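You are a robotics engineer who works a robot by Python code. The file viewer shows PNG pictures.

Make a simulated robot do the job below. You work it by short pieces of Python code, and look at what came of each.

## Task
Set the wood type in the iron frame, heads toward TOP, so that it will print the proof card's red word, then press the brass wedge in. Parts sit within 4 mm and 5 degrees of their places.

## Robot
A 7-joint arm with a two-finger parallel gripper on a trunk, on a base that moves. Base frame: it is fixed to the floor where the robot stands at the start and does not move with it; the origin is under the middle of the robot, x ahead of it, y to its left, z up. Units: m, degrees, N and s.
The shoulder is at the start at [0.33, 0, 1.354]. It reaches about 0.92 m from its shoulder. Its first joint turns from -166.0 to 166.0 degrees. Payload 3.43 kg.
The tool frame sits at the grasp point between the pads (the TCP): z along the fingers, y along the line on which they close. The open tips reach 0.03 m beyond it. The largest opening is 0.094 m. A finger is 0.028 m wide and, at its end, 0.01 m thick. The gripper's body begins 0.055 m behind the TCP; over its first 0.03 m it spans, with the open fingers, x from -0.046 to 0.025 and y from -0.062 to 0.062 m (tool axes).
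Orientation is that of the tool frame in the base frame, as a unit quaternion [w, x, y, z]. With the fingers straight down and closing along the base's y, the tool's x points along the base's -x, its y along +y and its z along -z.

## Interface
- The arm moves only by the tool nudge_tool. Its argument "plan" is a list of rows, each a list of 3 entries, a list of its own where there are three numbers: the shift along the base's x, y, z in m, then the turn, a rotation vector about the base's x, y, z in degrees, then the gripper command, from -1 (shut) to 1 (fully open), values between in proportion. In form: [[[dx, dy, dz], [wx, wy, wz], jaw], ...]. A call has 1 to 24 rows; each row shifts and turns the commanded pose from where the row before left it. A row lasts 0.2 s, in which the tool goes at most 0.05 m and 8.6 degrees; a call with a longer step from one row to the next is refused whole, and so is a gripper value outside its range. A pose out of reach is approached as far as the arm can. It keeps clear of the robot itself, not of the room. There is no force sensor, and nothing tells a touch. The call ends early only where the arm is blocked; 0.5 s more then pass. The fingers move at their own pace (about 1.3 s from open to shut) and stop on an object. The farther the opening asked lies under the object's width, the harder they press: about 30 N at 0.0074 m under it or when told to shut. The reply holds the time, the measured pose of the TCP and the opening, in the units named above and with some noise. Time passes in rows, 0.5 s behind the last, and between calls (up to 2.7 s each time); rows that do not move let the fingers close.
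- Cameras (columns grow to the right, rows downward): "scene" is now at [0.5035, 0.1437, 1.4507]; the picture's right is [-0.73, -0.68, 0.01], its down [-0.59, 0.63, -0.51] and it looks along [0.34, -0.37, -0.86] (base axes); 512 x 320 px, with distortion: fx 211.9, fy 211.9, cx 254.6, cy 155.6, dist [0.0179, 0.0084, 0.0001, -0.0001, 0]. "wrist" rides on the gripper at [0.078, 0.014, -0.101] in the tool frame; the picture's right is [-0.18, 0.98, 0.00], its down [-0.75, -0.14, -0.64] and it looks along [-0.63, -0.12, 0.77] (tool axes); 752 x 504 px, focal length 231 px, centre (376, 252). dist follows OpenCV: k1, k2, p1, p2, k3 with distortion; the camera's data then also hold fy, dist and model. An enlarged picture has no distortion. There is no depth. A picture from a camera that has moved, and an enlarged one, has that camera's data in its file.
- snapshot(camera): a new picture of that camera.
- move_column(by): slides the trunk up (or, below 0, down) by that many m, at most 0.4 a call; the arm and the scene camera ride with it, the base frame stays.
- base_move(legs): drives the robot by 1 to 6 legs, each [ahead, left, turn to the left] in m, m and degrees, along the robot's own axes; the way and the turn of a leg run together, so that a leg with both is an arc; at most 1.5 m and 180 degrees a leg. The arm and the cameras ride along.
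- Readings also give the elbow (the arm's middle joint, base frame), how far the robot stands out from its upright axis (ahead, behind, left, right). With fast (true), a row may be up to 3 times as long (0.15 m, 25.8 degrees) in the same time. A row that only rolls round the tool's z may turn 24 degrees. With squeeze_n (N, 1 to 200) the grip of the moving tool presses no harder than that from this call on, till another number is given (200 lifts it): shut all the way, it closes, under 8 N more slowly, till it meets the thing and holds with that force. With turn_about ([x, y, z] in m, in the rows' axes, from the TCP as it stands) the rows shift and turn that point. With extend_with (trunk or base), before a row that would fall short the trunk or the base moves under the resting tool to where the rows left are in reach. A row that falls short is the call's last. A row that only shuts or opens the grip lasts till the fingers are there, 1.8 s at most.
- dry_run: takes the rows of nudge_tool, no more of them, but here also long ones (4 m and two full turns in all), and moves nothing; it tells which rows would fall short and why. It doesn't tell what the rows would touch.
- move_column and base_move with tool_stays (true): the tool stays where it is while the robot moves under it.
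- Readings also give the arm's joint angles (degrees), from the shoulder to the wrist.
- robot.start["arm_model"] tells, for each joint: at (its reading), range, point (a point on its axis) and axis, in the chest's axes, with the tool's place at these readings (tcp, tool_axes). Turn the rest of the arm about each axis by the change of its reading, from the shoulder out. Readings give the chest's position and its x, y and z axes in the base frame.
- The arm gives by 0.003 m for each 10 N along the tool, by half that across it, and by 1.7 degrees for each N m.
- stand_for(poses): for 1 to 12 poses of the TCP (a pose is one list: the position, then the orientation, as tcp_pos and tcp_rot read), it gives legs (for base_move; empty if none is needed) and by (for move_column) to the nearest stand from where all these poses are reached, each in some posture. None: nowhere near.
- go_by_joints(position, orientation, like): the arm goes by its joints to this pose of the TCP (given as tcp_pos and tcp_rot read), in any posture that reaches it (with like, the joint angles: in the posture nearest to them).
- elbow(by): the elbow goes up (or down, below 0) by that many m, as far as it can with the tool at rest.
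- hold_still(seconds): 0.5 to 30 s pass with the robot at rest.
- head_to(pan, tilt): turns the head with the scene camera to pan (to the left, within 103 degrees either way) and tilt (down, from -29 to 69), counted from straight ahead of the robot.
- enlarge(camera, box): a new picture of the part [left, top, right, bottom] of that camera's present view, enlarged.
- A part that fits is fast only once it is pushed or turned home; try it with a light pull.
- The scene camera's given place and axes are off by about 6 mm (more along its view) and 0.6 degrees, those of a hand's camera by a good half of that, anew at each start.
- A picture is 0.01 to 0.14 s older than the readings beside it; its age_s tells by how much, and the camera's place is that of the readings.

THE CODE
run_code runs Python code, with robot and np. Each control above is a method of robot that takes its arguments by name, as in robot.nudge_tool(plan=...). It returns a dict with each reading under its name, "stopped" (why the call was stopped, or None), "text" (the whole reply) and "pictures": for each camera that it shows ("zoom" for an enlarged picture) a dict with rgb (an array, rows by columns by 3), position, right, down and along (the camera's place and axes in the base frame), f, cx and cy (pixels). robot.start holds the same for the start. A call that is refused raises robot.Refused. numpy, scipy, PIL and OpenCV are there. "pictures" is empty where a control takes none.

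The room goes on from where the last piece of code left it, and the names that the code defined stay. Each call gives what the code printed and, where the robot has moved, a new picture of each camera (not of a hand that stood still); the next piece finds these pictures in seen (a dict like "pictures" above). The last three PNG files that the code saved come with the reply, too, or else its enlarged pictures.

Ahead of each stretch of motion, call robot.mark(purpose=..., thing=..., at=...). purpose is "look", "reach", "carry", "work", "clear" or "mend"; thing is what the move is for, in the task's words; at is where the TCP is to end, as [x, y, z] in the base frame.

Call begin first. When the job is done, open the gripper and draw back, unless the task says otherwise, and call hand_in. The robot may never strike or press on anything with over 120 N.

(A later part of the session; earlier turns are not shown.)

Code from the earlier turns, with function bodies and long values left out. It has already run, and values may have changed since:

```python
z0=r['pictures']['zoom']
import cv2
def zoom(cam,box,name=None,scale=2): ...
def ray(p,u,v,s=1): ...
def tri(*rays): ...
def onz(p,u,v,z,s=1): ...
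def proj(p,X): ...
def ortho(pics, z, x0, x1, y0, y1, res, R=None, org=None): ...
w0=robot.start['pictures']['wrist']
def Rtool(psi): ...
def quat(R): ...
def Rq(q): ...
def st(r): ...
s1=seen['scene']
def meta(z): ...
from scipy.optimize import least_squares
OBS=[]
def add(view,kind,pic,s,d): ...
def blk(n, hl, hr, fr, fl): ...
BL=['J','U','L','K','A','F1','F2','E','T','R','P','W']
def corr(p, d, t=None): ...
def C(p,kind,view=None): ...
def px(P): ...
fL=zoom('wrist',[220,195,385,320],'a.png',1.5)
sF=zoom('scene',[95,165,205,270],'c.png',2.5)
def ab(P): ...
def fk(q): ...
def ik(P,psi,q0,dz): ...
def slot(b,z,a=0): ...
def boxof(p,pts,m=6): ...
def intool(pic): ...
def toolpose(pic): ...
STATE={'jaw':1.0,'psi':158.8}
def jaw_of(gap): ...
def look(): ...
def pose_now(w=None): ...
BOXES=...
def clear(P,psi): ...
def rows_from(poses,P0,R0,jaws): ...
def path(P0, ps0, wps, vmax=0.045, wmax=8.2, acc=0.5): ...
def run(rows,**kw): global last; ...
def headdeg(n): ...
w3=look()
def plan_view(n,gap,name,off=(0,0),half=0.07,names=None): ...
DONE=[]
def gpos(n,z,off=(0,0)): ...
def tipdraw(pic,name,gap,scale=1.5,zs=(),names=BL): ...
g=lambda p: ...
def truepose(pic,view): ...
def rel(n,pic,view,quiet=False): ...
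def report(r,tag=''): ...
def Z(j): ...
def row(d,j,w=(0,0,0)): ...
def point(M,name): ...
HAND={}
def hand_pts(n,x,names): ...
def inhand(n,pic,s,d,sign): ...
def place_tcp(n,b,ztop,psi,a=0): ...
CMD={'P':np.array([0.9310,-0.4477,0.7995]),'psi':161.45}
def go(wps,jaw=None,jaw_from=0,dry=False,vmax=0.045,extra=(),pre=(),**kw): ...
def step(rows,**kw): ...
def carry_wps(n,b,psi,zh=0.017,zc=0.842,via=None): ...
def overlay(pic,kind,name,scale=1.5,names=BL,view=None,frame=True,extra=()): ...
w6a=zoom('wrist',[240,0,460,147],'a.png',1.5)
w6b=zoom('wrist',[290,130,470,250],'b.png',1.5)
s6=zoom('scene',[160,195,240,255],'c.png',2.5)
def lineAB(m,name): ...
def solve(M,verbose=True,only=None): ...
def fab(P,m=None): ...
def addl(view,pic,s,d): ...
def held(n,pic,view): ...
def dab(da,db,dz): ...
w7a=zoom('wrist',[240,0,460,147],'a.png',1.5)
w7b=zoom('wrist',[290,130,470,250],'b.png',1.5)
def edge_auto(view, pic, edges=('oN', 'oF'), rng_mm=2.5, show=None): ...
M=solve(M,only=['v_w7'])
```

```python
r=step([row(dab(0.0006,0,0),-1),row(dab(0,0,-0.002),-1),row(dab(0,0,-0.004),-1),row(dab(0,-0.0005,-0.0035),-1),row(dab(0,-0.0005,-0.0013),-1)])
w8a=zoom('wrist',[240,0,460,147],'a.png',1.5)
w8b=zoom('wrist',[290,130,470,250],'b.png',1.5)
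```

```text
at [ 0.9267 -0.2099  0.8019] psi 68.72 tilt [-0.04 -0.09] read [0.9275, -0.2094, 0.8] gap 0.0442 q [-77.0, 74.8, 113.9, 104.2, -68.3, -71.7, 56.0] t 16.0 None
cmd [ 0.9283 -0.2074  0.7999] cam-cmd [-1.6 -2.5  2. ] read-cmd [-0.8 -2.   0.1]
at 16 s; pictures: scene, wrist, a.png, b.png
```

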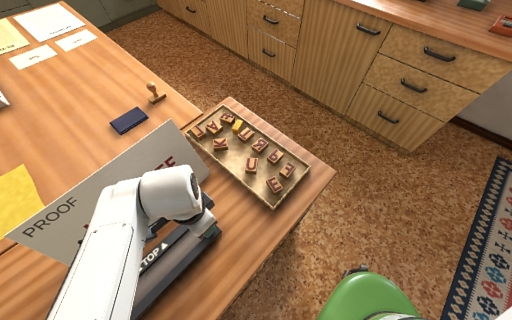

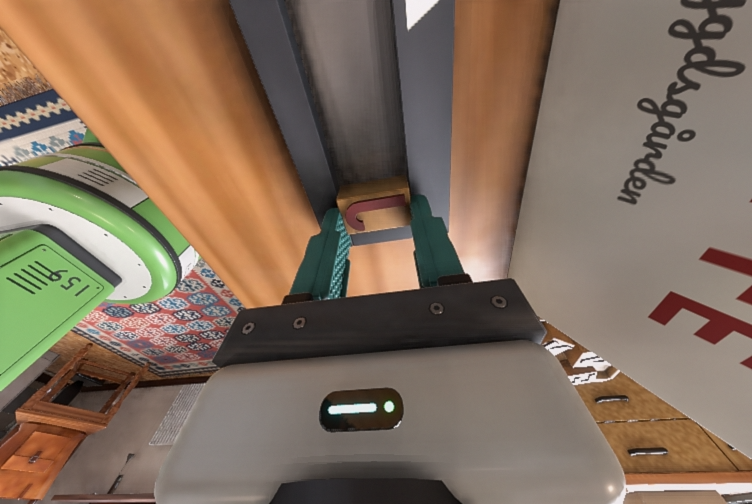

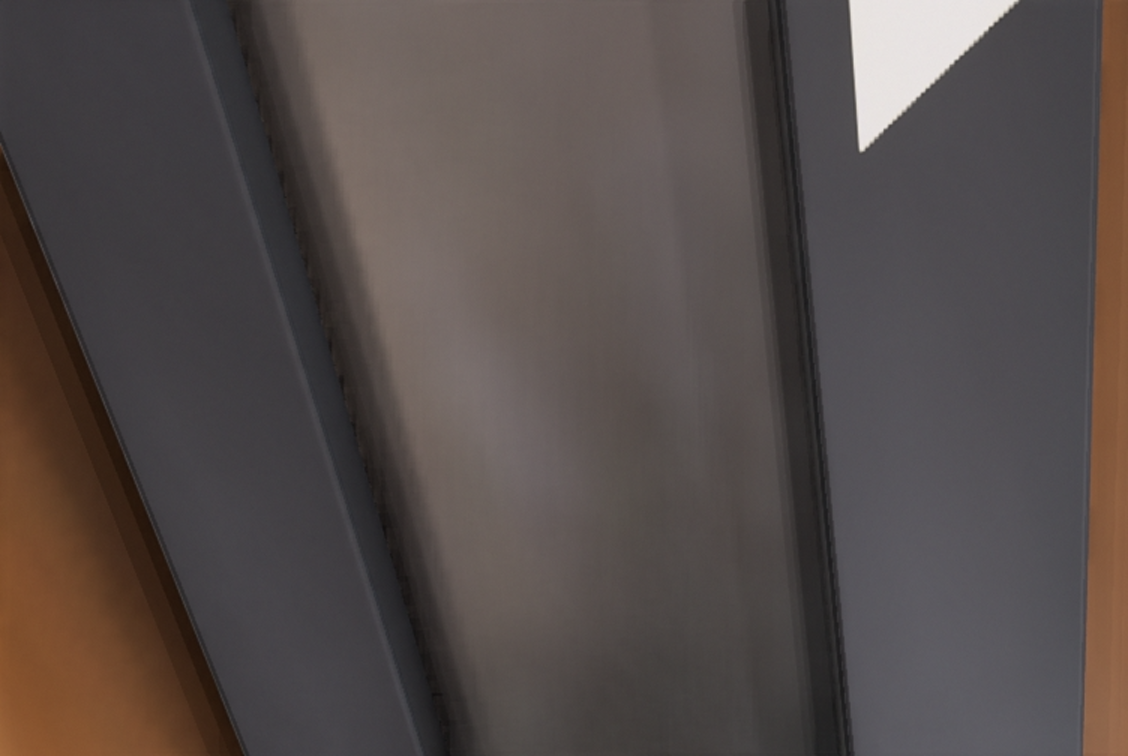

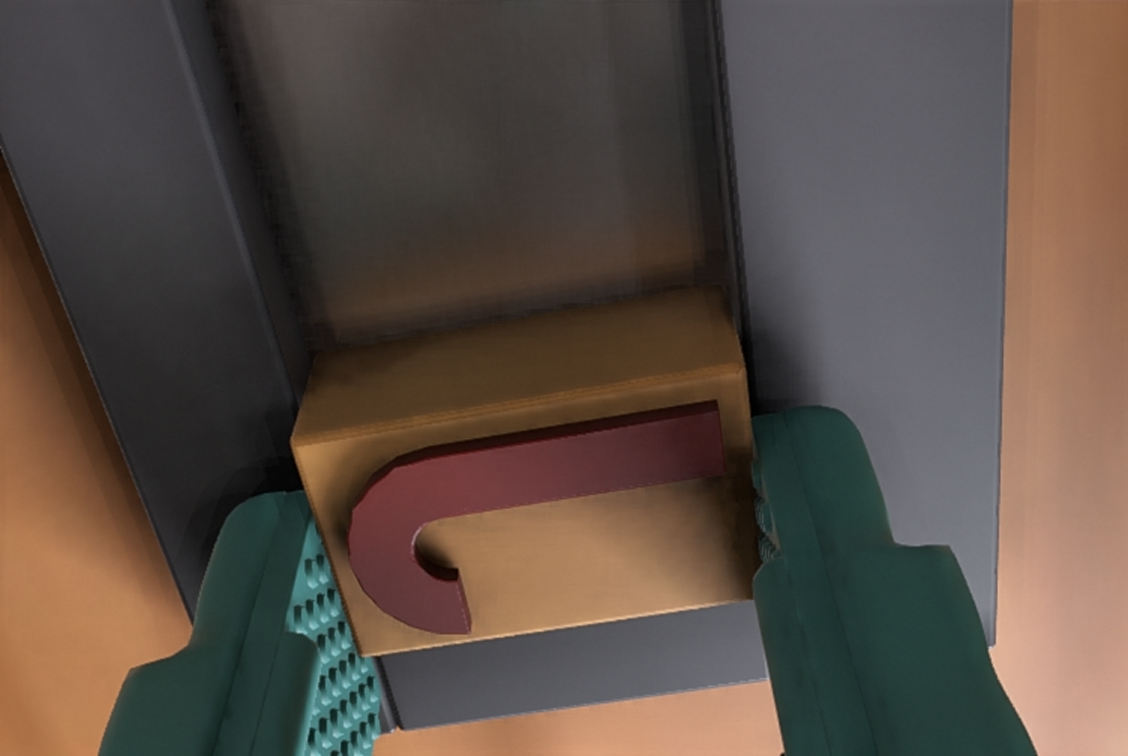

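```python
addl('w8',w8a,1.5,{'oN':[(0,143),(245,756)],'iN':[(192,0),(420,750)],'iF':[(781,0),(847,750)],'oF':[(1103,0),(1084,750)]})
add('w8','w',w8a,1.5,{'T3.Rr':(861,153)})
addl('w8',w8b,1.5,{'oN':[(0,148),(193,625)],'iN':[(168,0),(292,400)],'iF':[(714,0),(747,350)],'oF':[(1013,0),(997,600)]})
add('w8','w',w8b,1.5,{'f.sNR':(397,730),'f.oFR':(996,645)})
M=solve(M,only=['v_w8'])
held('J',w8b,'w8')
```

```text
rms 0.76 bad []
v_w8 [ 1.2  1.5 -1.9  0.3 -0.9  0. ]; 
hl_b [  22.1 -109.8] above wall -10.3 above floor 0.5
hr_b [  22.1 -136.1] above wall -10.7 above floor 0.1
fr_b [ -22.1 -136.1] above wall -10.8 above floor 0.0
fl_b [ -22.1 -109.8] above wall -10.4 above floor 0.4
bottom centre [  -0.04 -122.95] yaw err 0.01 true-cmd [-0.2 -1.   0.1] tips above wall 2.6
at 16 s; pictures: none, as the robot has not moved
```

```python
def release(n,gap=0.055):
    j=jaw_of(gap)
    robot.mark(purpose='clear',thing='wood type '+n,at=[float(a) for a in CMD['P']+[0,0,0.022]])
    return step([Z(j),row([0,0,0.008],j),row([0,0,0.014],j)])
def reach(n,psi,gap=0.055,off=(0,0),zh=0.8145,zc=0.838,via=None,dry=False,name=None):
    T=gpos(n,zh,off); P0,ps0=CMD['P'],CMD['psi']
    robot.mark(purpose='reach',thing=name or 'wood type '+n[0],at=[float(a) for a in gpos(n,0.7995,off)])
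    u=T-P0;u[2]=0;u/=np.linalg.norm(u)
    w=via if via is not None else [(np.r_[(P0[:2]+T[:2])/2,zc],(ps0+psi)/2)]
    w=w+[(np.r_[T[:2]-u[:2]*0.012,zh+0.016],psi),(T,psi)]
    return go(w,jaw=jaw_of(gap),dry=dry)
CMD['P']=CMD['P']+np.array([-0.0002,-0.001,0.0001])
release('J'); DONE.append('J')
w9=zoom('wrist',[290,110,470,230],'b.png',1.5); w9a=zoom('wrist',[240,0,460,147])
reach('U',headdeg('U')+270)
w10=zoom('wrist',[280,130,490,270]); overlay(w10,'w','a.png',names=[n for n in BL if n not in DONE+['J0']])
s10=zoom('scene',[160,195,240,255],'c.png',2.5)
```

```text
at [ 0.9261 -0.2108  0.8214] psi 68.65 tilt [ 0.06 -0.05] read [0.927, -0.2091, 0.8211] gap 0.0551 q [-77.4, 76.6, 112.2, 106.6, -69.9, -73.4, 55.2] t 17.6 None
cmd [ 0.9281 -0.2084  0.822 ] cam-cmd [-2.  -2.3 -0.6] read-cmd [-1.1 -0.7 -0.9]
rows 18 card clearance 0.067
 at [ 0.8809 -0.4168  0.815 ] psi 195.56 tilt [0.07 0.13] read [0.8801, -0.4174, 0.8138] gap 0.0551 q [-53.4, 48.3, 90.5, 106.0, -49.4, -100.4, -85.7] t 21.7 None
cmd [ 0.8804 -0.416   0.8145] cam-cmd [ 0.5 -0.7  0.5] read-cmd [-0.3 -1.4 -0.7]
at 22 s; pictures: scene, wrist, b.png, a.png, c.png
```

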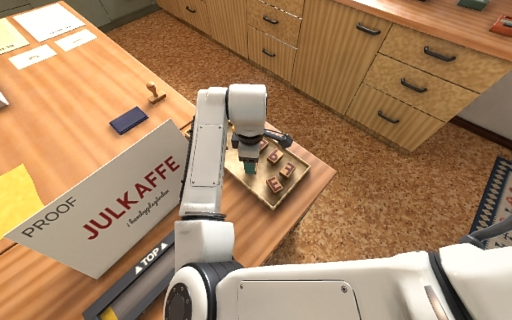

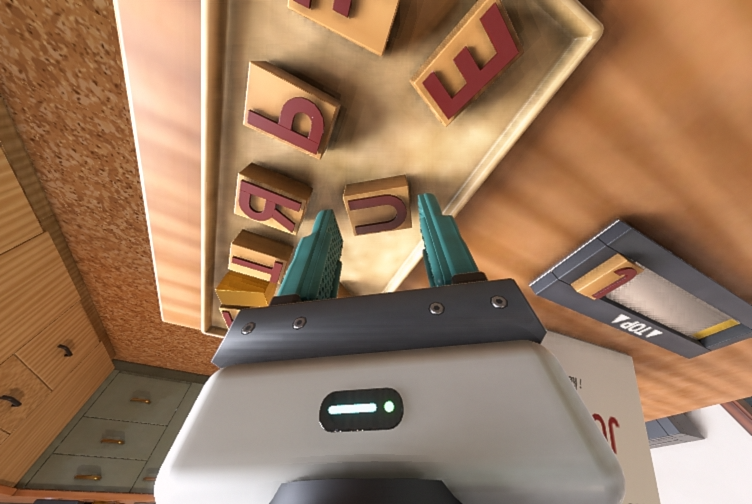

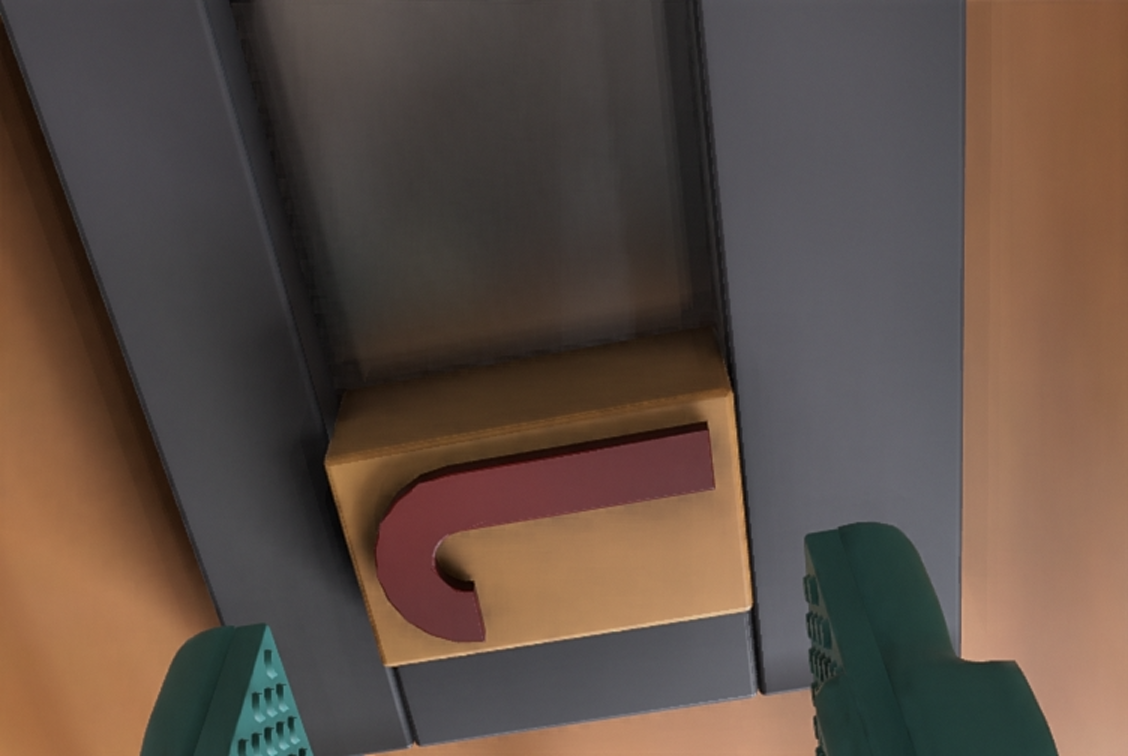

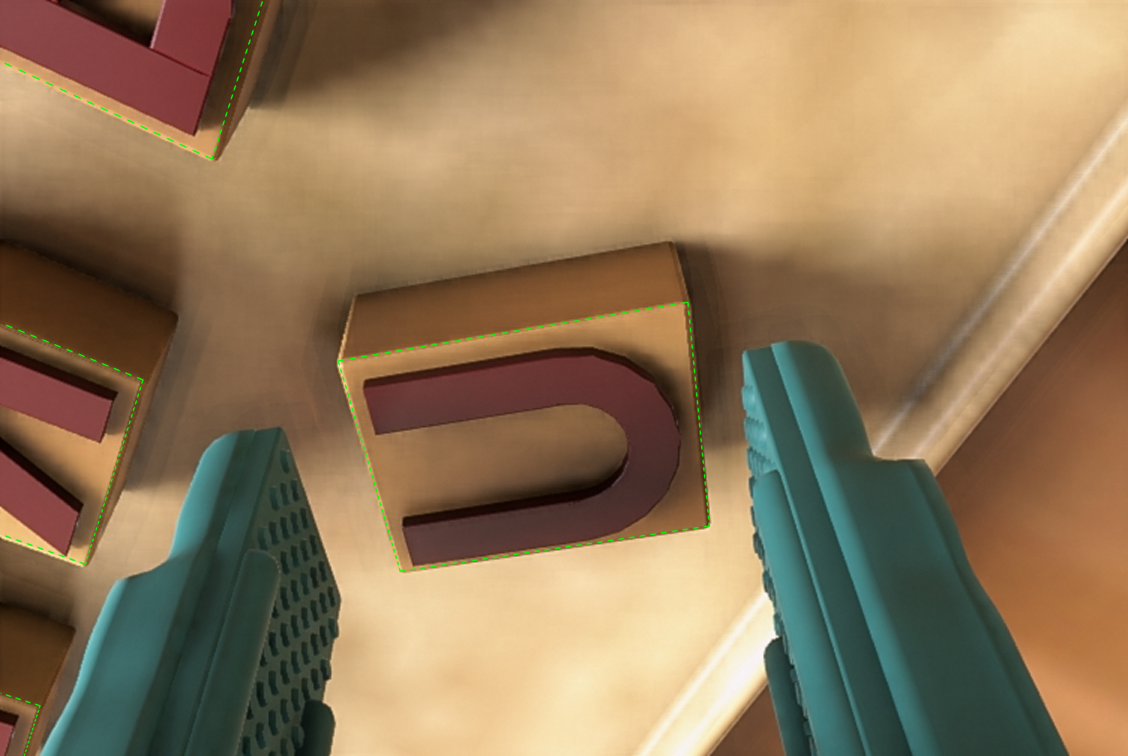

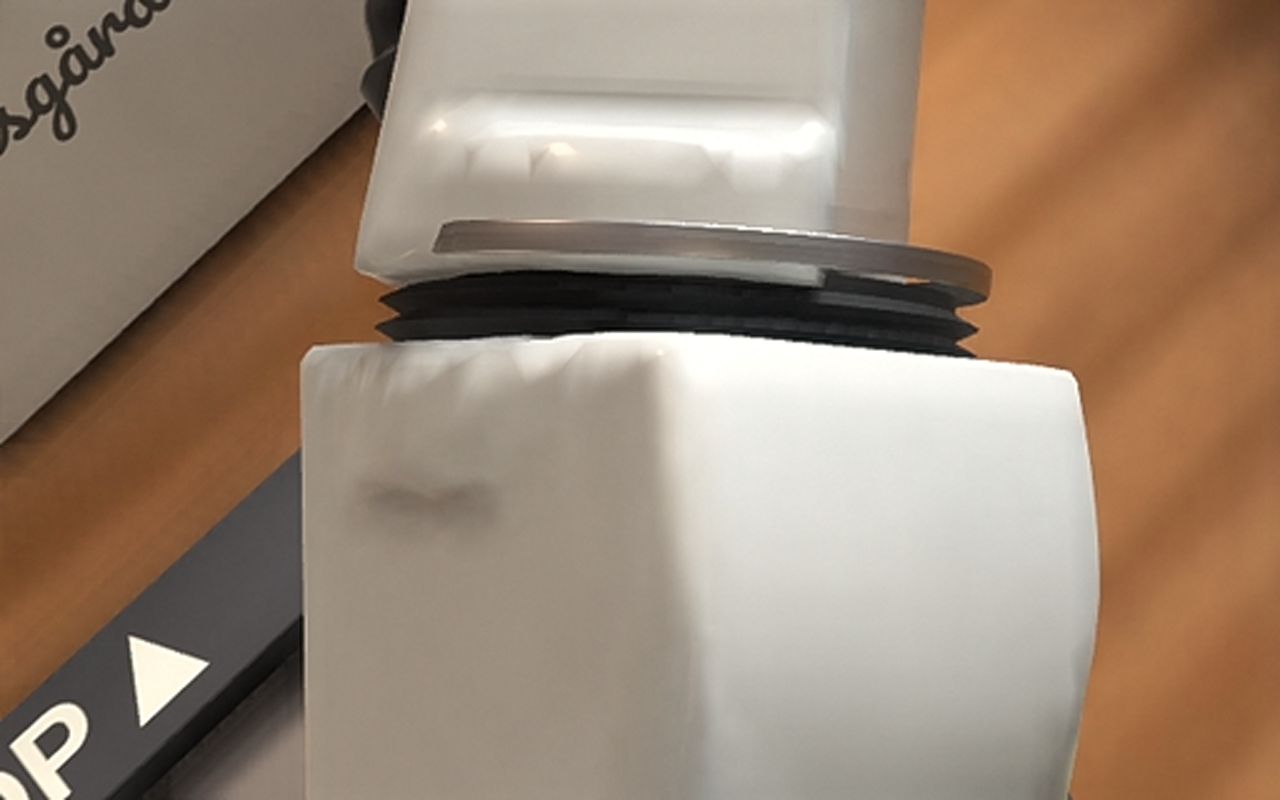

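```python
add('w10','w',w10,1.5,{**blk('U',(402,572),(338,361),(689,302),(709,527)),'U.hr_b':(356,295),'U.fr_b':(674,241),'P.hr':(214,160),'R.fr':(142,379),'R.fl':(85,566)})
def newplaced(n,b):
    M[n+'p']=np.r_[slot(b,0)[:2],M['f'][2],M[n][3]]; BL.append(n+'p')
newplaced('J',-0.123)
add('w9','w',w9,1.5,{**blk('Jp',(732,389),(752,608),(385,667),(325,459)),'f.sNR':(414,745),'f.sFR':(759,695)})
addl('w9',w9,1.5,{'oN':[(0,15),(220,625)],'iN':[(204,0),(325,420)],'iF':[(700,0),(733,360)],'oF':[(966,0),(961,640)]})
M=solve(M,only=['v_w9','v_w10','Jp','U'])
rel('U',w10,'w10')
w10E=zoom('wrist',[385,0,560,130],'b.png',1.5)
def grasp(n,pic,view,off=(0,0),depth=0.0068,sq=20):
    P,R=truepose(pic,view); zt=M['Wz'][1] if n=='W' else M['z'][1]
    d=gpos(n,zt-depth+0.03,off)-P; j=STATE['jaw']; print('true-cmd',((P-CMD['P'])*1000).round(1),'d',(d*1000).round(1))
    CMD['P']=P.copy()
    return step([row([d[0],d[1],-0.004],j),row([0,0,(d[2]+0.004)*0.65],j),row([0,0,(d[2]+0.004)*0.35],j),Z(-1)],squeeze_n=sq)
grasp('U',w10,'w10')
w11=zoom('wrist',[290,150,470,270],'a.png',1.5)
```

```text
rms 0.80 bad []
v_w9 [ 0.2  1.   0.1  0.7 -0.3  1.7]; v_w10 [ 0.  -0.2 -0.2 -0.2  0.3  0.3]; Jp [ 0.9316 -0.2002] ab [   0.2 -123.6] head -21.3 w 26.3
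U [ 0.8804 -0.416 ] ab [  31.1 -343.2] head -74.5 w 33.3

U top centre in tool mm [ 0.3  0.9 38.3] head angle in tool -89.9
true-cmd [ 0.5 -0.9  0.3] d [ -0.5   0.9 -15.1]
 at [ 0.8798 -0.4147  0.8004] psi 195.58 tilt [ 0.2  -0.22] read [0.8793, -0.4153, 0.8009] gap 0.0442 q [-54.7, 47.2, 92.0, 105.3, -48.0, -98.6, -84.7] t 24.3 None
cmd [ 0.8804 -0.416   0.7997] cam-cmd [-0.6  1.3  0.7] read-cmd [-1.1  0.7  1.2]
at 24 s; pictures: scene, wrist, b.png, a.png
```

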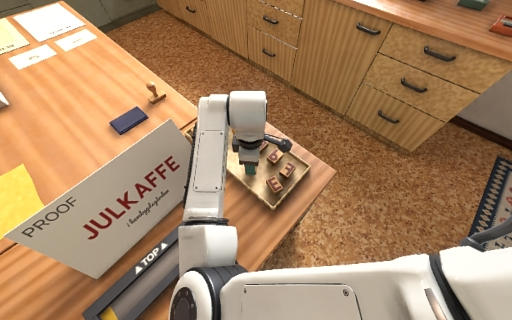

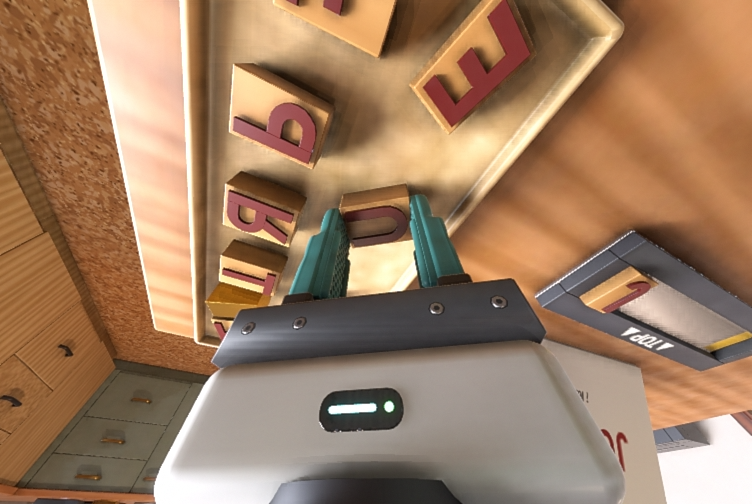

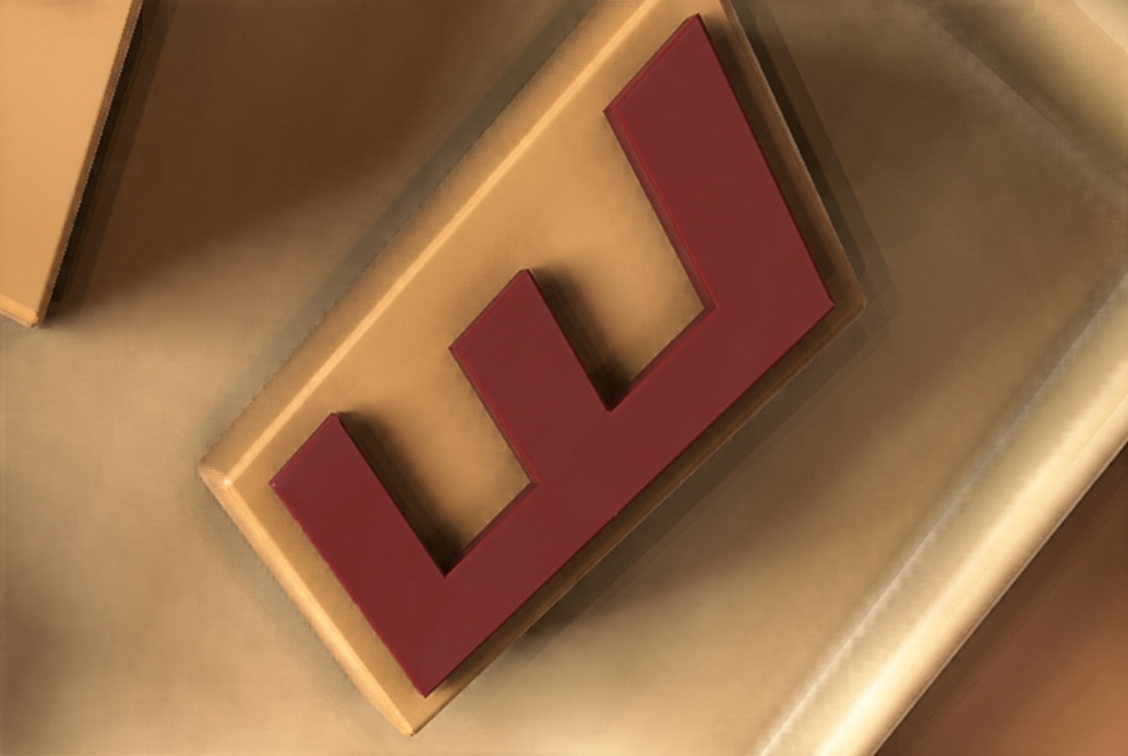

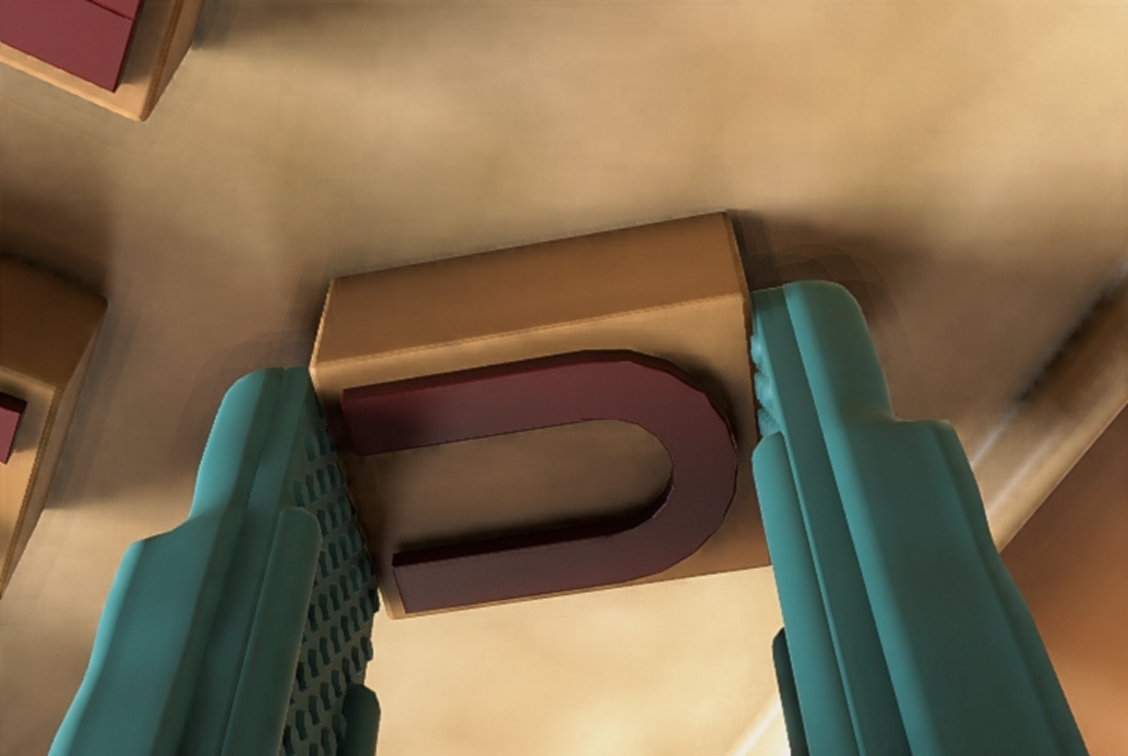

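```python
inhand('U',w11,1.5,{'hr':(309,369),'hl':(389,619),'fr':(748,291),'hr_b':(331,279),'fr_b':(728,209)},-1)
def carry(n,b,psi,zh=0.0135,zc=0.845,via=None,dry=False,gapb=0.003,name=None):
    P0,ps0=CMD['P'],CMD['psi']; zt=M['Wz'][1] if n=='W' else M['z'][1]
    T=place_tcp(n,b+gapb,zt+zh,psi)
    robot.mark(purpose='carry',thing=name or 'wood type '+n[0],at=[float(a) for a in place_tcp(n,b,zt,psi)])
    u=(T-P0); u[2]=0; u/=np.linalg.norm(u)
    w=[(np.r_[P0[:2]+u[:2]*0.001,P0[2]+0.030],ps0)]
    w+=via if via is not None else [(np.r_[(P0[:2]+T[:2])/2,zc],(ps0+psi)/2)]
    w+=[(np.r_[T[:2]-u[:2]*0.02,T[2]+0.027],psi),(T+[0,0,0.016],psi)]
    return go(w,extra=[row([0,0,-0.010],-1),row([0,0,-0.006],-1)],dry=dry)
thf=np.degrees(M['f'][2])
def left_of(n): return fab(M[n+'p'])[1]/1000+M[n+'p'][3]/2
bU=left_of('J')+0.0004+M['U'][3]/2; print(bU)
DONE.append('U')
carry('U',bU,thf+270)
w12=look(); overlay(w12,'w','c.png',names=['Jp'])
w12a=zoom('wrist',[230,0,500,180],'a.png',1.5)
w12b=zoom('wrist',[280,130,480,264],'b.png',1.5)
```

```text
U top centre in tool mm [ 0.2  0.2 23.5] yaw -90.4 roll -0.1 w 33.1 res [-0.9 -2.1  1.2  0.3 -0.4  1.9 -0.2 -0.2 -0.   0. ]
-0.09342395309912241
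rows 12 card clearance 0.067
 at [ 0.9413 -0.1681  0.8116] psi 248.64 tilt [-0.01  0.05] read [0.943, -0.169, 0.8125] gap 0.0442 q [-89.8, 52.9, 93.6, 104.2, -53.2, -95.7, -103.6] t 27.1 None
cmd [ 0.9438 -0.1691  0.8135] cam-cmd [-2.5  1.  -1.9] read-cmd [-0.8  0.1 -1. ]
at 27 s; pictures: scene, wrist, c.png, a.png, b.png
```

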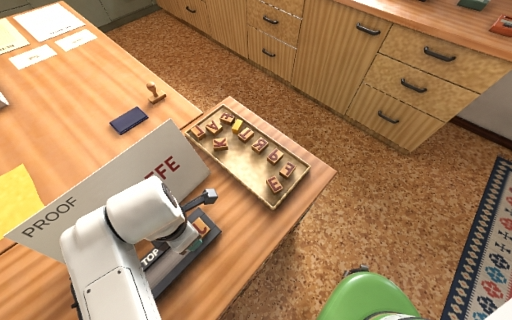

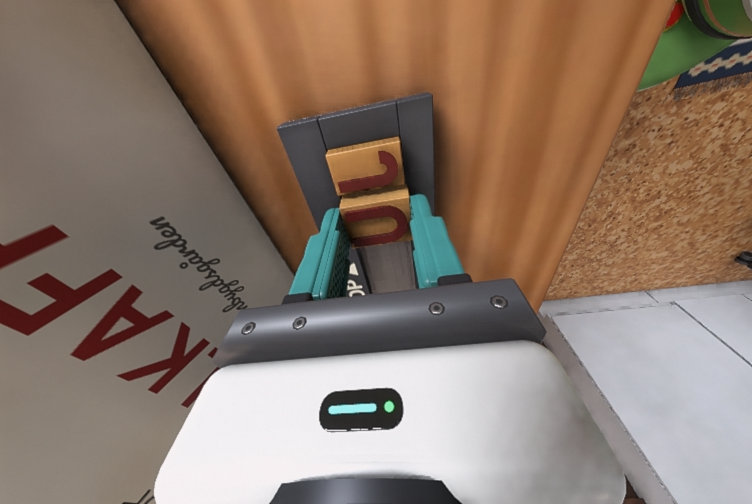

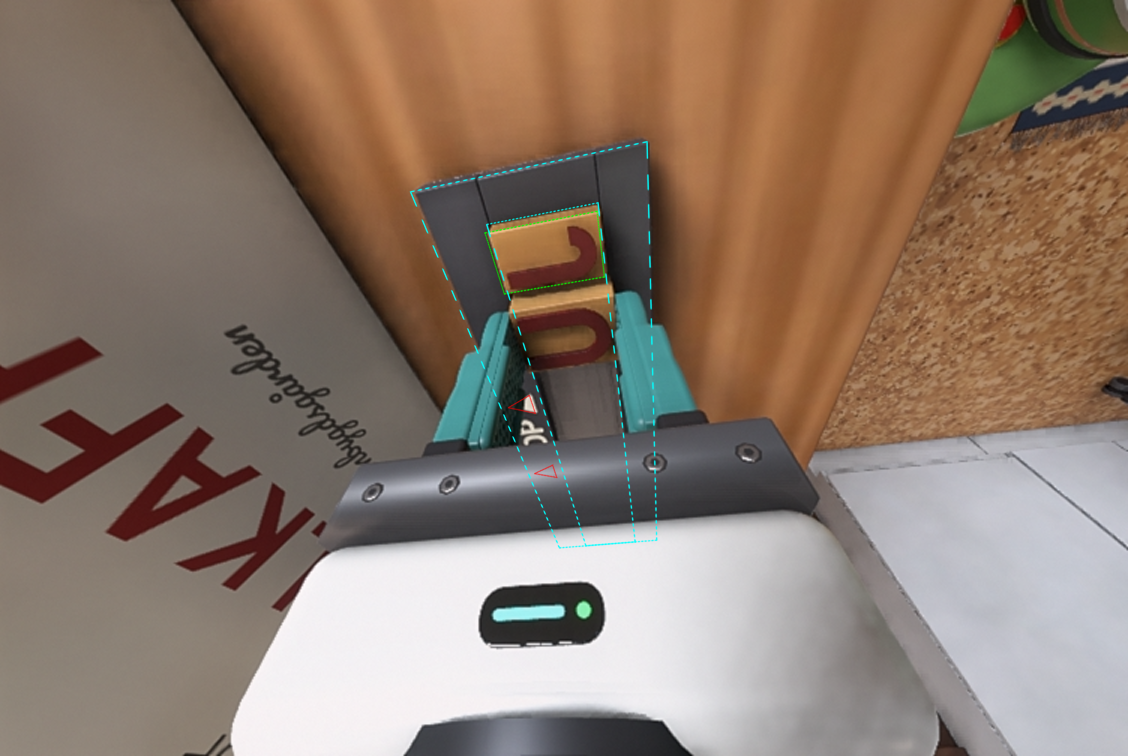

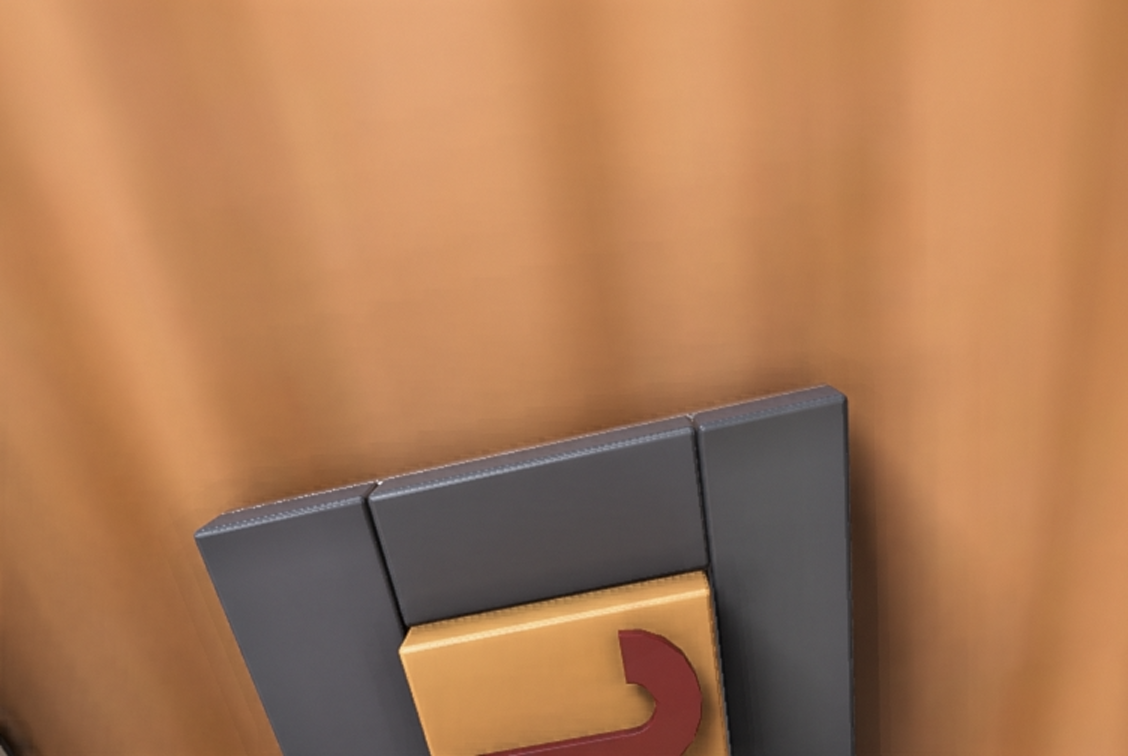

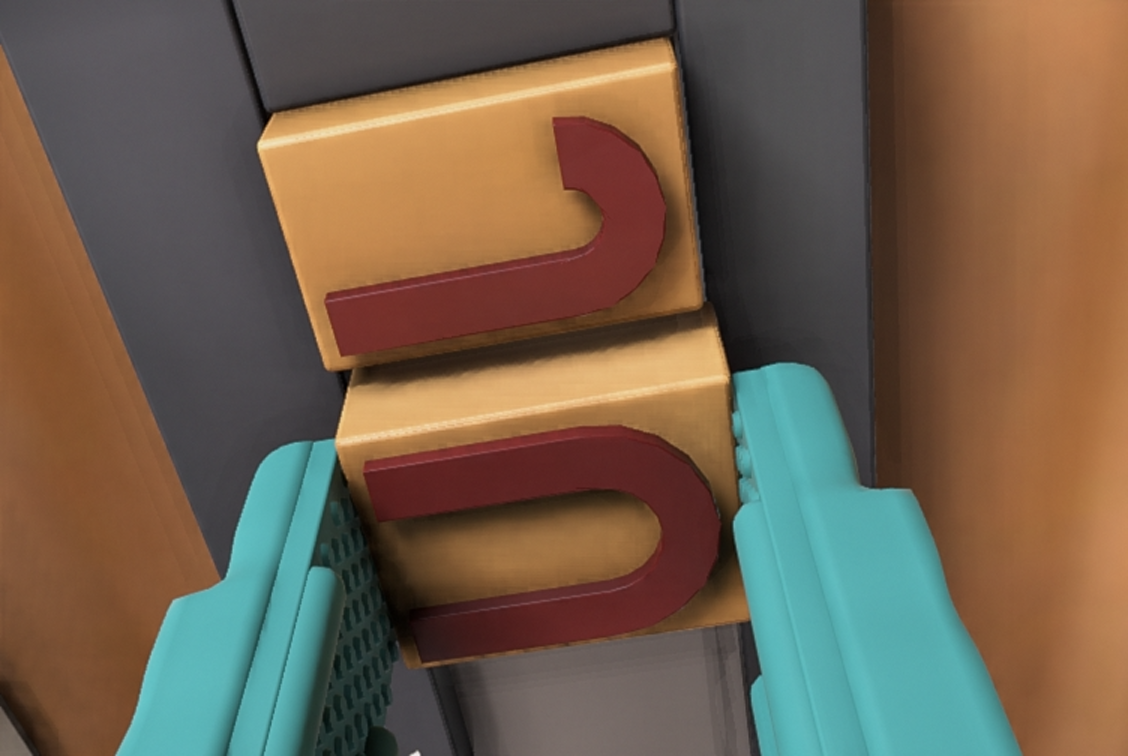

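```python
add('w12','w',w12a,1.5,{'f.oFR':(194,537),'f.sFR':(367,497),'f.sNR':(695,428),'f.oNR':(847,399),'Jp.hr':(399,652),'Jp.fr':(709,585)})
addl('w12',w12a,1.5,{'oF':[(284,756)],'oN':[(853,750)]})
add('w12','w',w12b,1.5,blk('Jp',(327,372),(258,148),(677,62),(704,308)))
addl('w12',w12b,1.5,{'oF':[(0,40),(219,578)],'oN':[(868,0),(876,480)]})
M=solve(M,2)
inhand('U',w12b,1.5,{'hr':(336,443),'hl':(407,669),'fr':(729,376)},-1)
held('U',w12b,'w12'); print(left_of('J'))
```

```text
rms 0.91 bad [('s0', 'E.hr', array([ 6.8, -2.8])), ('w0', 'E.hr', array([3.6, 6.3])), ('s2', 'P.hl', array([1.2, 7.1]))]
f [ 0.9759 -0.085  -0.3727  0.7683  0.3084  0.0196  0.0462  0.0168  0.0253] sd [0.0005 0.0004 0.0016 0.001  0.0005 0.0001 0.0001 0.0002 0.0001]
z [0.0442 0.7774 0.7575 0.7536] sd [0.0001 0.001  0.001  0.0011]
Wz [0.0433 0.784 ] sd [0.0004 0.0015]
cs [-0.0039  0.0003  0.0039  0.0077 -0.0046  0.003 ] sd [0.0012 0.0012 0.0013 0.0016 0.0018 0.0015]
cw [-0.0015 -0.0005 -0.0076  0.001   0.0015 -0.0078] sd [0.0003 0.0005 0.0009 0.0017 0.0015 0.0015]
J [ 0.9214 -0.4458] ab [  80.6 -355.8] head 71.3 w 26.2
U [ 0.8799 -0.4159] ab [  31.  -343.1] head -74.5 w 33.2
L [ 1.0911 -0.4657] ab [ 245.8 -312.6] head -24.6 w 27.4
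K [ 1.0021 -0.4511] ab [ 157.7 -331.4] head -148.9 w 34.4
A [ 1.0517 -0.5024] ab [ 222.5 -361.1] head 160.7 w 37.3
F1 [ 0.7747 -0.4404] ab [ -58.  -404.3] head -106.2 w 28.3
F2 [ 1.0273 -0.5546] ab [ 218.8 -418.6] head -5.0 w 28.3
E [ 0.7952 -0.3808] ab [ -60.6 -341.3] head 141.0 w 28.2
T [ 0.94   -0.5142] ab [ 122.8 -412.8] head 69.7 w 31.2
R [ 0.8821 -0.4927] ab [  61.1 -413.8] head -110.2 w 32.0
P [ 0.8242 -0.4712] ab [  -0.7 -414.9] head 69.4 w 30.3
W [ 0.9791 -0.5345] ab [ 166.6 -417.4] head -91.3 w 20.9
v_s1 [ 0.  -0.1  0.  -0.  -0.   0.3]; v_s0 [ 0.2  0.   0.2 -0.  -0.6 -0.2]; v_w1 [-0.2 -0.5  0.1  0.6  0.1 -0.7]; v_w0 [ 0.2 -0.  -0.2  0.3  0.8 -1. ]; g [0.0137 0.001  0.0301] sd [0.0001 0.0002 0.0007]
v_w2 [ 0.  -0.1  0.4 -0.   0.2  0.6]; v_t [-0.  0.  0. -0.  0.  0.]; v_s2 [-0.1  0.1  0.1 -0.1  0.  -0.1]; J0 [ 0.9543 -0.4303] ab [ 105.6 -329.4] head 72.9 w 26.1
v_w3 [-1.1  0.4 -0.1 -1.6 -0.4  0.8]; v_s3 [-0.   0.  -0.1  0.2  0.1 -0.2]; v_w4 [ 0.7  0.4  0.4 -1.1 -0.6  0.9]; T3 [-0.0342  0.0342  0.0288  0.0437  0.0076] sd [0.0002 0.0002 0.0001 0.0002 0.0001]
v_w5 [-0.3 -0.9 -0.1 -1.2 -0.2 -0.4]; zfl [0.7572] sd [0.0014]
v_w6 [-0.4 -0.6 -0.1  0.6  0.   0.8]; v_s6 [-0.1  0.  -0.2  0.   0.3  0.1]; v_w7 [ 0.3 -0.1 -0.1  0.3 -0.7  0. ]; v_w8 [ 0.5  0.9 -1.7  0.5 -0.6 -0.2]; Jp [ 0.9311 -0.2   ] ab [   0.2 -123.4] head -21.0 w 26.3
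v_w10 [ 0.   0.  -0.1 -0.   0.2  0.2]; v_w9 [-0.4  0.8  0.4  0.5  0.4  1.7]; v_w12 [ 0.5 -0.6  0.9 -0.6 -0.2 -0.3]; 
U top centre in tool mm [ 0.2  0.1 23.4] yaw -90.2 roll -0.2 w 33.2 res [-0.8 -1.1  0.7 -0.  -0.2  1.1]
hl_b [ 20.6 -73.8] above wall 1.0 above floor 12.1
hr_b [  20.7 -107.1] above wall 0.9 above floor 11.9
fr_b [ -23.4 -107.2] above wall 0.9 above floor 11.9
fl_b [-23.5 -74. ] above wall 1.0 above floor 12.1
bottom centre [ -1.41 -90.51] yaw err 0.15 true-cmd [-2.   0.3 -1. ] tips above wall 14.2
-0.11026275846981023
at 27 s; pictures: none, as the robot has not moved
```

```python
def retrack(old,new,pairs):
    # pairs: [(old zoom picture, its box)]; follows the marked points into fresh pictures of the same boxes
    out=[]
    for pic,box in pairs:
        q=zoom('wrist',box); out.append((q,box))
        os_=[o for o in OBS if o[0]==old and o[2]['f']==pic['f'] and o[2]['cx']==pic['cx'] and o[2]['cy']==pic['cy']]
        if not os_: continue
        h,w=pic['rgb'].shape[:2]
        p0=np.array([[(o[3]+.5)/o[5]-.5,(o[4]+.5)/o[5]-.5] for o in os_],np.float32)
        A=cv2.GaussianBlur(pic['rgb'].astype(np.float32),(0,0),1); B=cv2.GaussianBlur(q['rgb'].astype(np.float32),(0,0),1)
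        A=cv2.copyMakeBorder(A,60,60,60,60,cv2.BORDER_REPLICATE);B=cv2.copyMakeBorder(B,60,60,60,60,cv2.BORDER_REPLICATE)
        for o,(u,v) in zip(os_,p0):
            if o[6].startswith('ln.'):
                if u<8 or u>w-9: continue
                v2=int(np.clip(round(v),3,h-4)); 
                T=cv2.getRectSubPix(A,(21,5),(float(u)+60,float(v2)+60)); S=cv2.getRectSubPix(B,(81,5),(float(u)+60,float(v2)+60))
                c=cv2.matchTemplate(S,T,cv2.TM_SQDIFF)[0]; i=int(np.clip(c.argmin(),1,len(c)-2)); du=i-30+0.5*(c[i-1]-c[i+1])/(c[i-1]-2*c[i]+c[i+1]+1e-9); dv=0
            else:
                T=cv2.getRectSubPix(A,(21,21),(float(u)+60,float(v)+60)); S=cv2.getRectSubPix(B,(81,81),(float(u)+60,float(v)+60))
                c=cv2.matchTemplate(S,T,cv2.TM_SQDIFF); j,i=np.unravel_index(c.argmin(),c.shape); i=int(np.clip(i,1,59));j=int(np.clip(j,1,59))
                du=i-30+0.5*(c[j,i-1]-c[j,i+1])/(c[j,i-1]-2*c[j,i]+c[j,i+1]+1e-9); dv=j-30+0.5*(c[j-1,i]-c[j+1,i])/(c[j-1,i]-2*c[j,i]+c[j+1,i]+1e-9)
            add(new,'w',q,o[5],{o[6]:(o[3]+du*o[5],o[4]+dv*o[5])})
    global M
    M=solve(M,only=['v_'+new])
    return out
step([row(dab(0.0013,-0.0012,-0.0003),-1)])
pr=retrack('w12','w13',[(w12a,[230,0,500,180]),(w12b,[280,130,480,264])])
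held('U',pr[1][0],'w13')
```

```text
at [ 0.9431 -0.1692  0.8137] psi 248.67 tilt [0.08 0.02] read [0.9421, -0.1707, 0.8128] gap 0.0442 q [-89.3, 53.6, 94.1, 104.0, -53.8, -95.0, -104.3] t 27.7 None
cmd [ 0.9446 -0.1707  0.8132] cam-cmd [-1.5  1.5  0.5] read-cmd [-2.5 -0.  -0.4]
rms 2.08 bad [('w13', 'Jp.hl', array([14.1,  0.1])), ('w13', 'ln.oF.1', array([10.7, -4. ]))]
v_w13 [ 0.1 -0.9 -1.5 -1.9  1.5  0.2]; 
hl_b [ 22.3 -74.9] above wall 0.6 above floor 11.6
hr_b [  22.4 -108.1] above wall 0.5 above floor 11.6
fr_b [ -21.8 -108.2] above wall 0.5 above floor 11.5
fl_b [-21.9 -75. ] above wall 0.6 above floor 11.6
bottom centre [  0.23 -91.56] yaw err 0.20 true-cmd [-1.6  0.4 -1.1] tips above wall 13.7
at 28 s; pictures: scene, wrist, 101_zoom.png, 102_zoom.png
```

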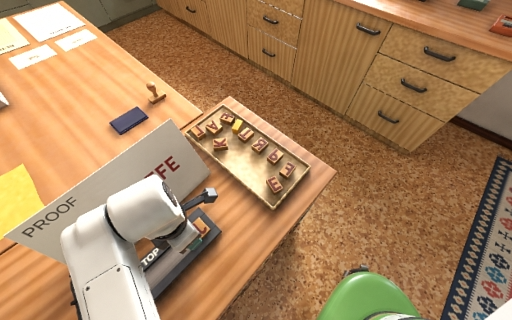

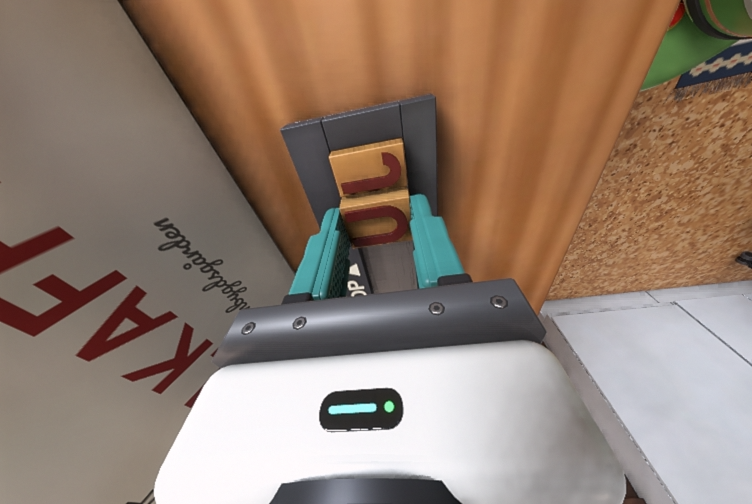

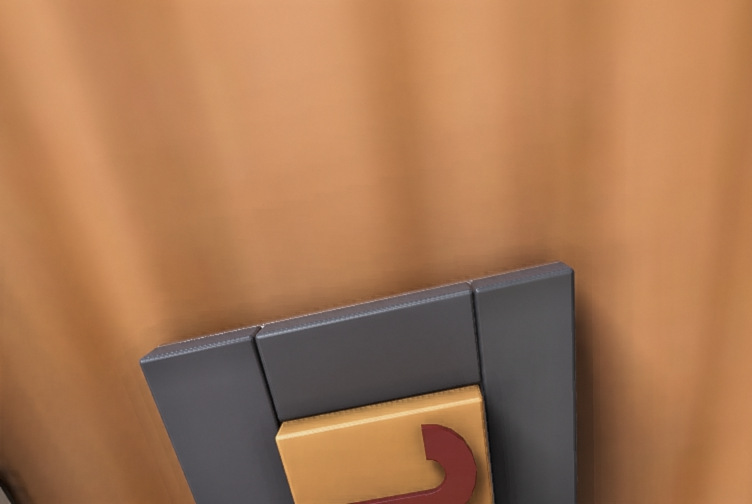

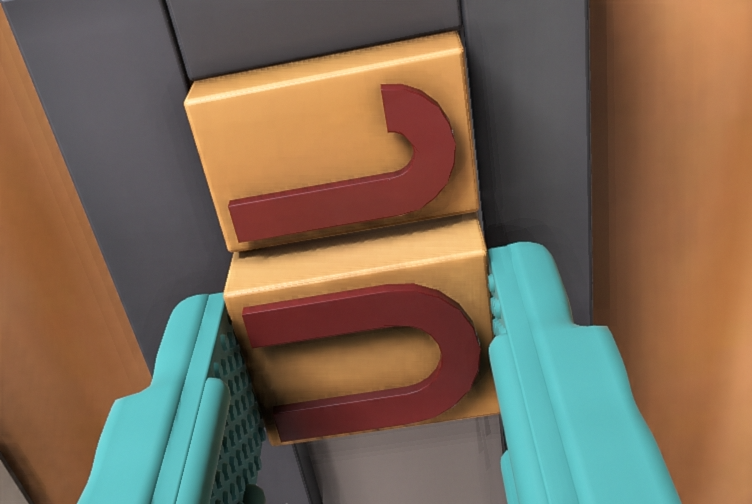

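```python
def seat(da,db,h):
    return step([row(dab(da,0,-0.0025),-1),row(dab(0,db*0.3,-(h-0.0025)*0.5),-1),row(dab(0,db*0.45,-(h-0.0025)*0.37),-1),row(dab(0,db*0.25,-(h-0.0025)*0.13),-1)])
OBS[:]=[o for o in OBS if not(o[0]=='w13' and o[6] in('Jp.hl','ln.oF.1'))]
seat(-0.0001,-0.0017,0.0113)
w14=zoom('wrist',[255,85,495,246],'a.png',1.5)
```

```text
at [ 0.9428 -0.1685  0.8012] psi 248.60 tilt [-0.    0.03] read [0.9428, -0.1717, 0.8008] gap 0.0442 q [-89.5, 52.7, 94.9, 103.0, -52.7, -94.0, -103.7] t 28.8 None
cmd [ 0.9439 -0.1722  0.8019] cam-cmd [-1.1  3.7 -0.6] read-cmd [-1.1  0.5 -1.1]
at 29 s; pictures: scene, wrist, a.png
```

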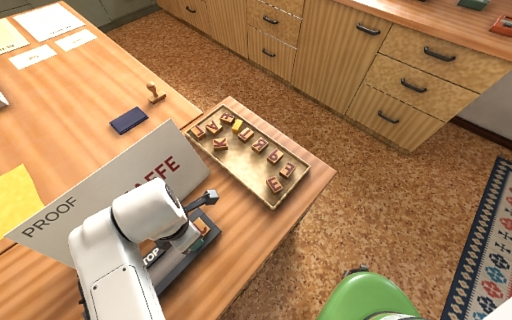

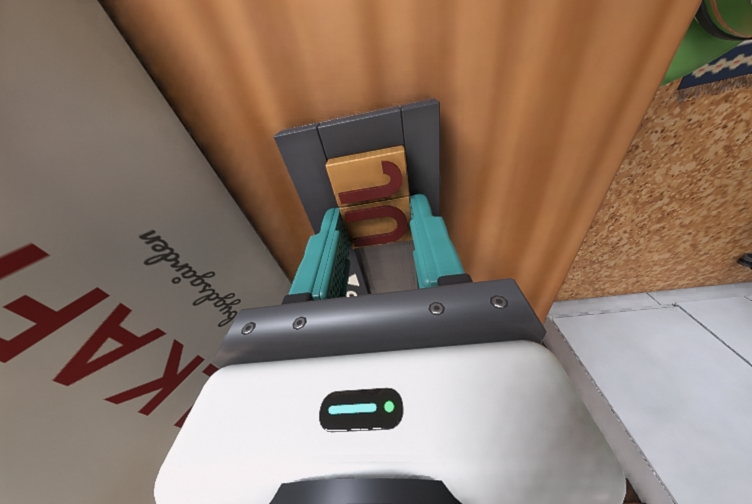

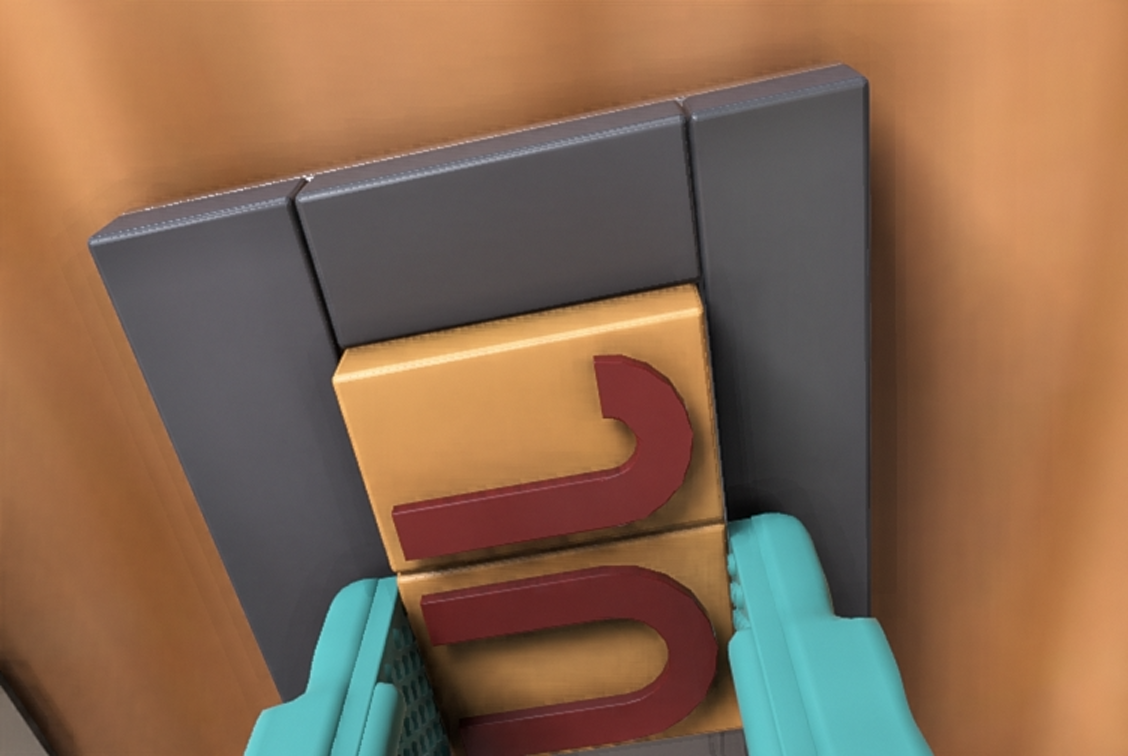

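```python
add('w14','w',w14,1.5,{'f.oFR':(88,245),'f.sFR':(296,199),'f.sNR':(686,117),'f.oNR':(869,85),**blk('Jp',(394,572),(332,381),(703,306),(725,522))})
M=solve(M,only=['v_w14']); held('U',w14,'w14')
def boxes_on(pic,kind,P,psi,name,scale=2.5):
    R=Rtool(psi); ex=[]
    for b in BOXES[1:4]:
        for z in b[2]: ex.append([P+R@np.array([x,y,z]) for x,y in ((b[0][0],b[1][0]),(b[0][0],b[1][1]),(b[0][1],b[1][1]),(b[0][1],b[1][0]))])
    overlay(pic,kind,name,scale,names=[],frame=False,extra=ex)
s14=zoom('scene',[95,170,245,280]); boxes_on(s14,'s',truepose(w14,'w14')[0],CMD['psi'],'a.png')
boxes_on(s6,'s',truepose(w6b,'w6')[0],68.7,'b.png')
S0=C(z0,'s','s0'); S1=C(s1,'s','s1')
cardFR,e0=tri(ray(S0,275,148),ray(C(sF,'s','s1'),1147,178,2.5),ray(C(fL,'w','w1'),581,15,1.5),ray(C(w3,'w','w3'),720,274,1.5))
cardTR,e_=tri(ray(S0,244,22),ray(C(w0,'w','w0'),168,371),ray(S1,186,147))
print(cardFR,fab(cardFR),e0,cardTR,fab(cardTR),e_)
s14c=zoom('scene',[130,105,230,205],'c.png',2.5)
```

```text
rms 1.24 bad []
v_w14 [-0.4 -2.7 -0.  -2.   0.3  0.3]; 
hl_b [ 22.1 -76.2] above wall -10.4 above floor 0.6
hr_b [  22.1 -109.4] above wall -10.4 above floor 0.6
fr_b [ -22.  -109.5] above wall -10.5 above floor 0.6
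fl_b [-22.1 -76.3] above wall -10.4 above floor 0.6
bottom centre [  0.01 -92.81] yaw err 0.14 true-cmd [-1.5  0.9 -0.8] tips above wall 2.8
[ 0.9871 -0.3548  0.7532] [ 108.6619 -247.1494] [2.2, 1.8, 1.0, 1.1] [ 1.0754 -0.3816  0.9324] [ 200.676  -240.0049] [2.7, 1.9, 2.5]
at 29 s; pictures: a.png, b.png, c.png
```

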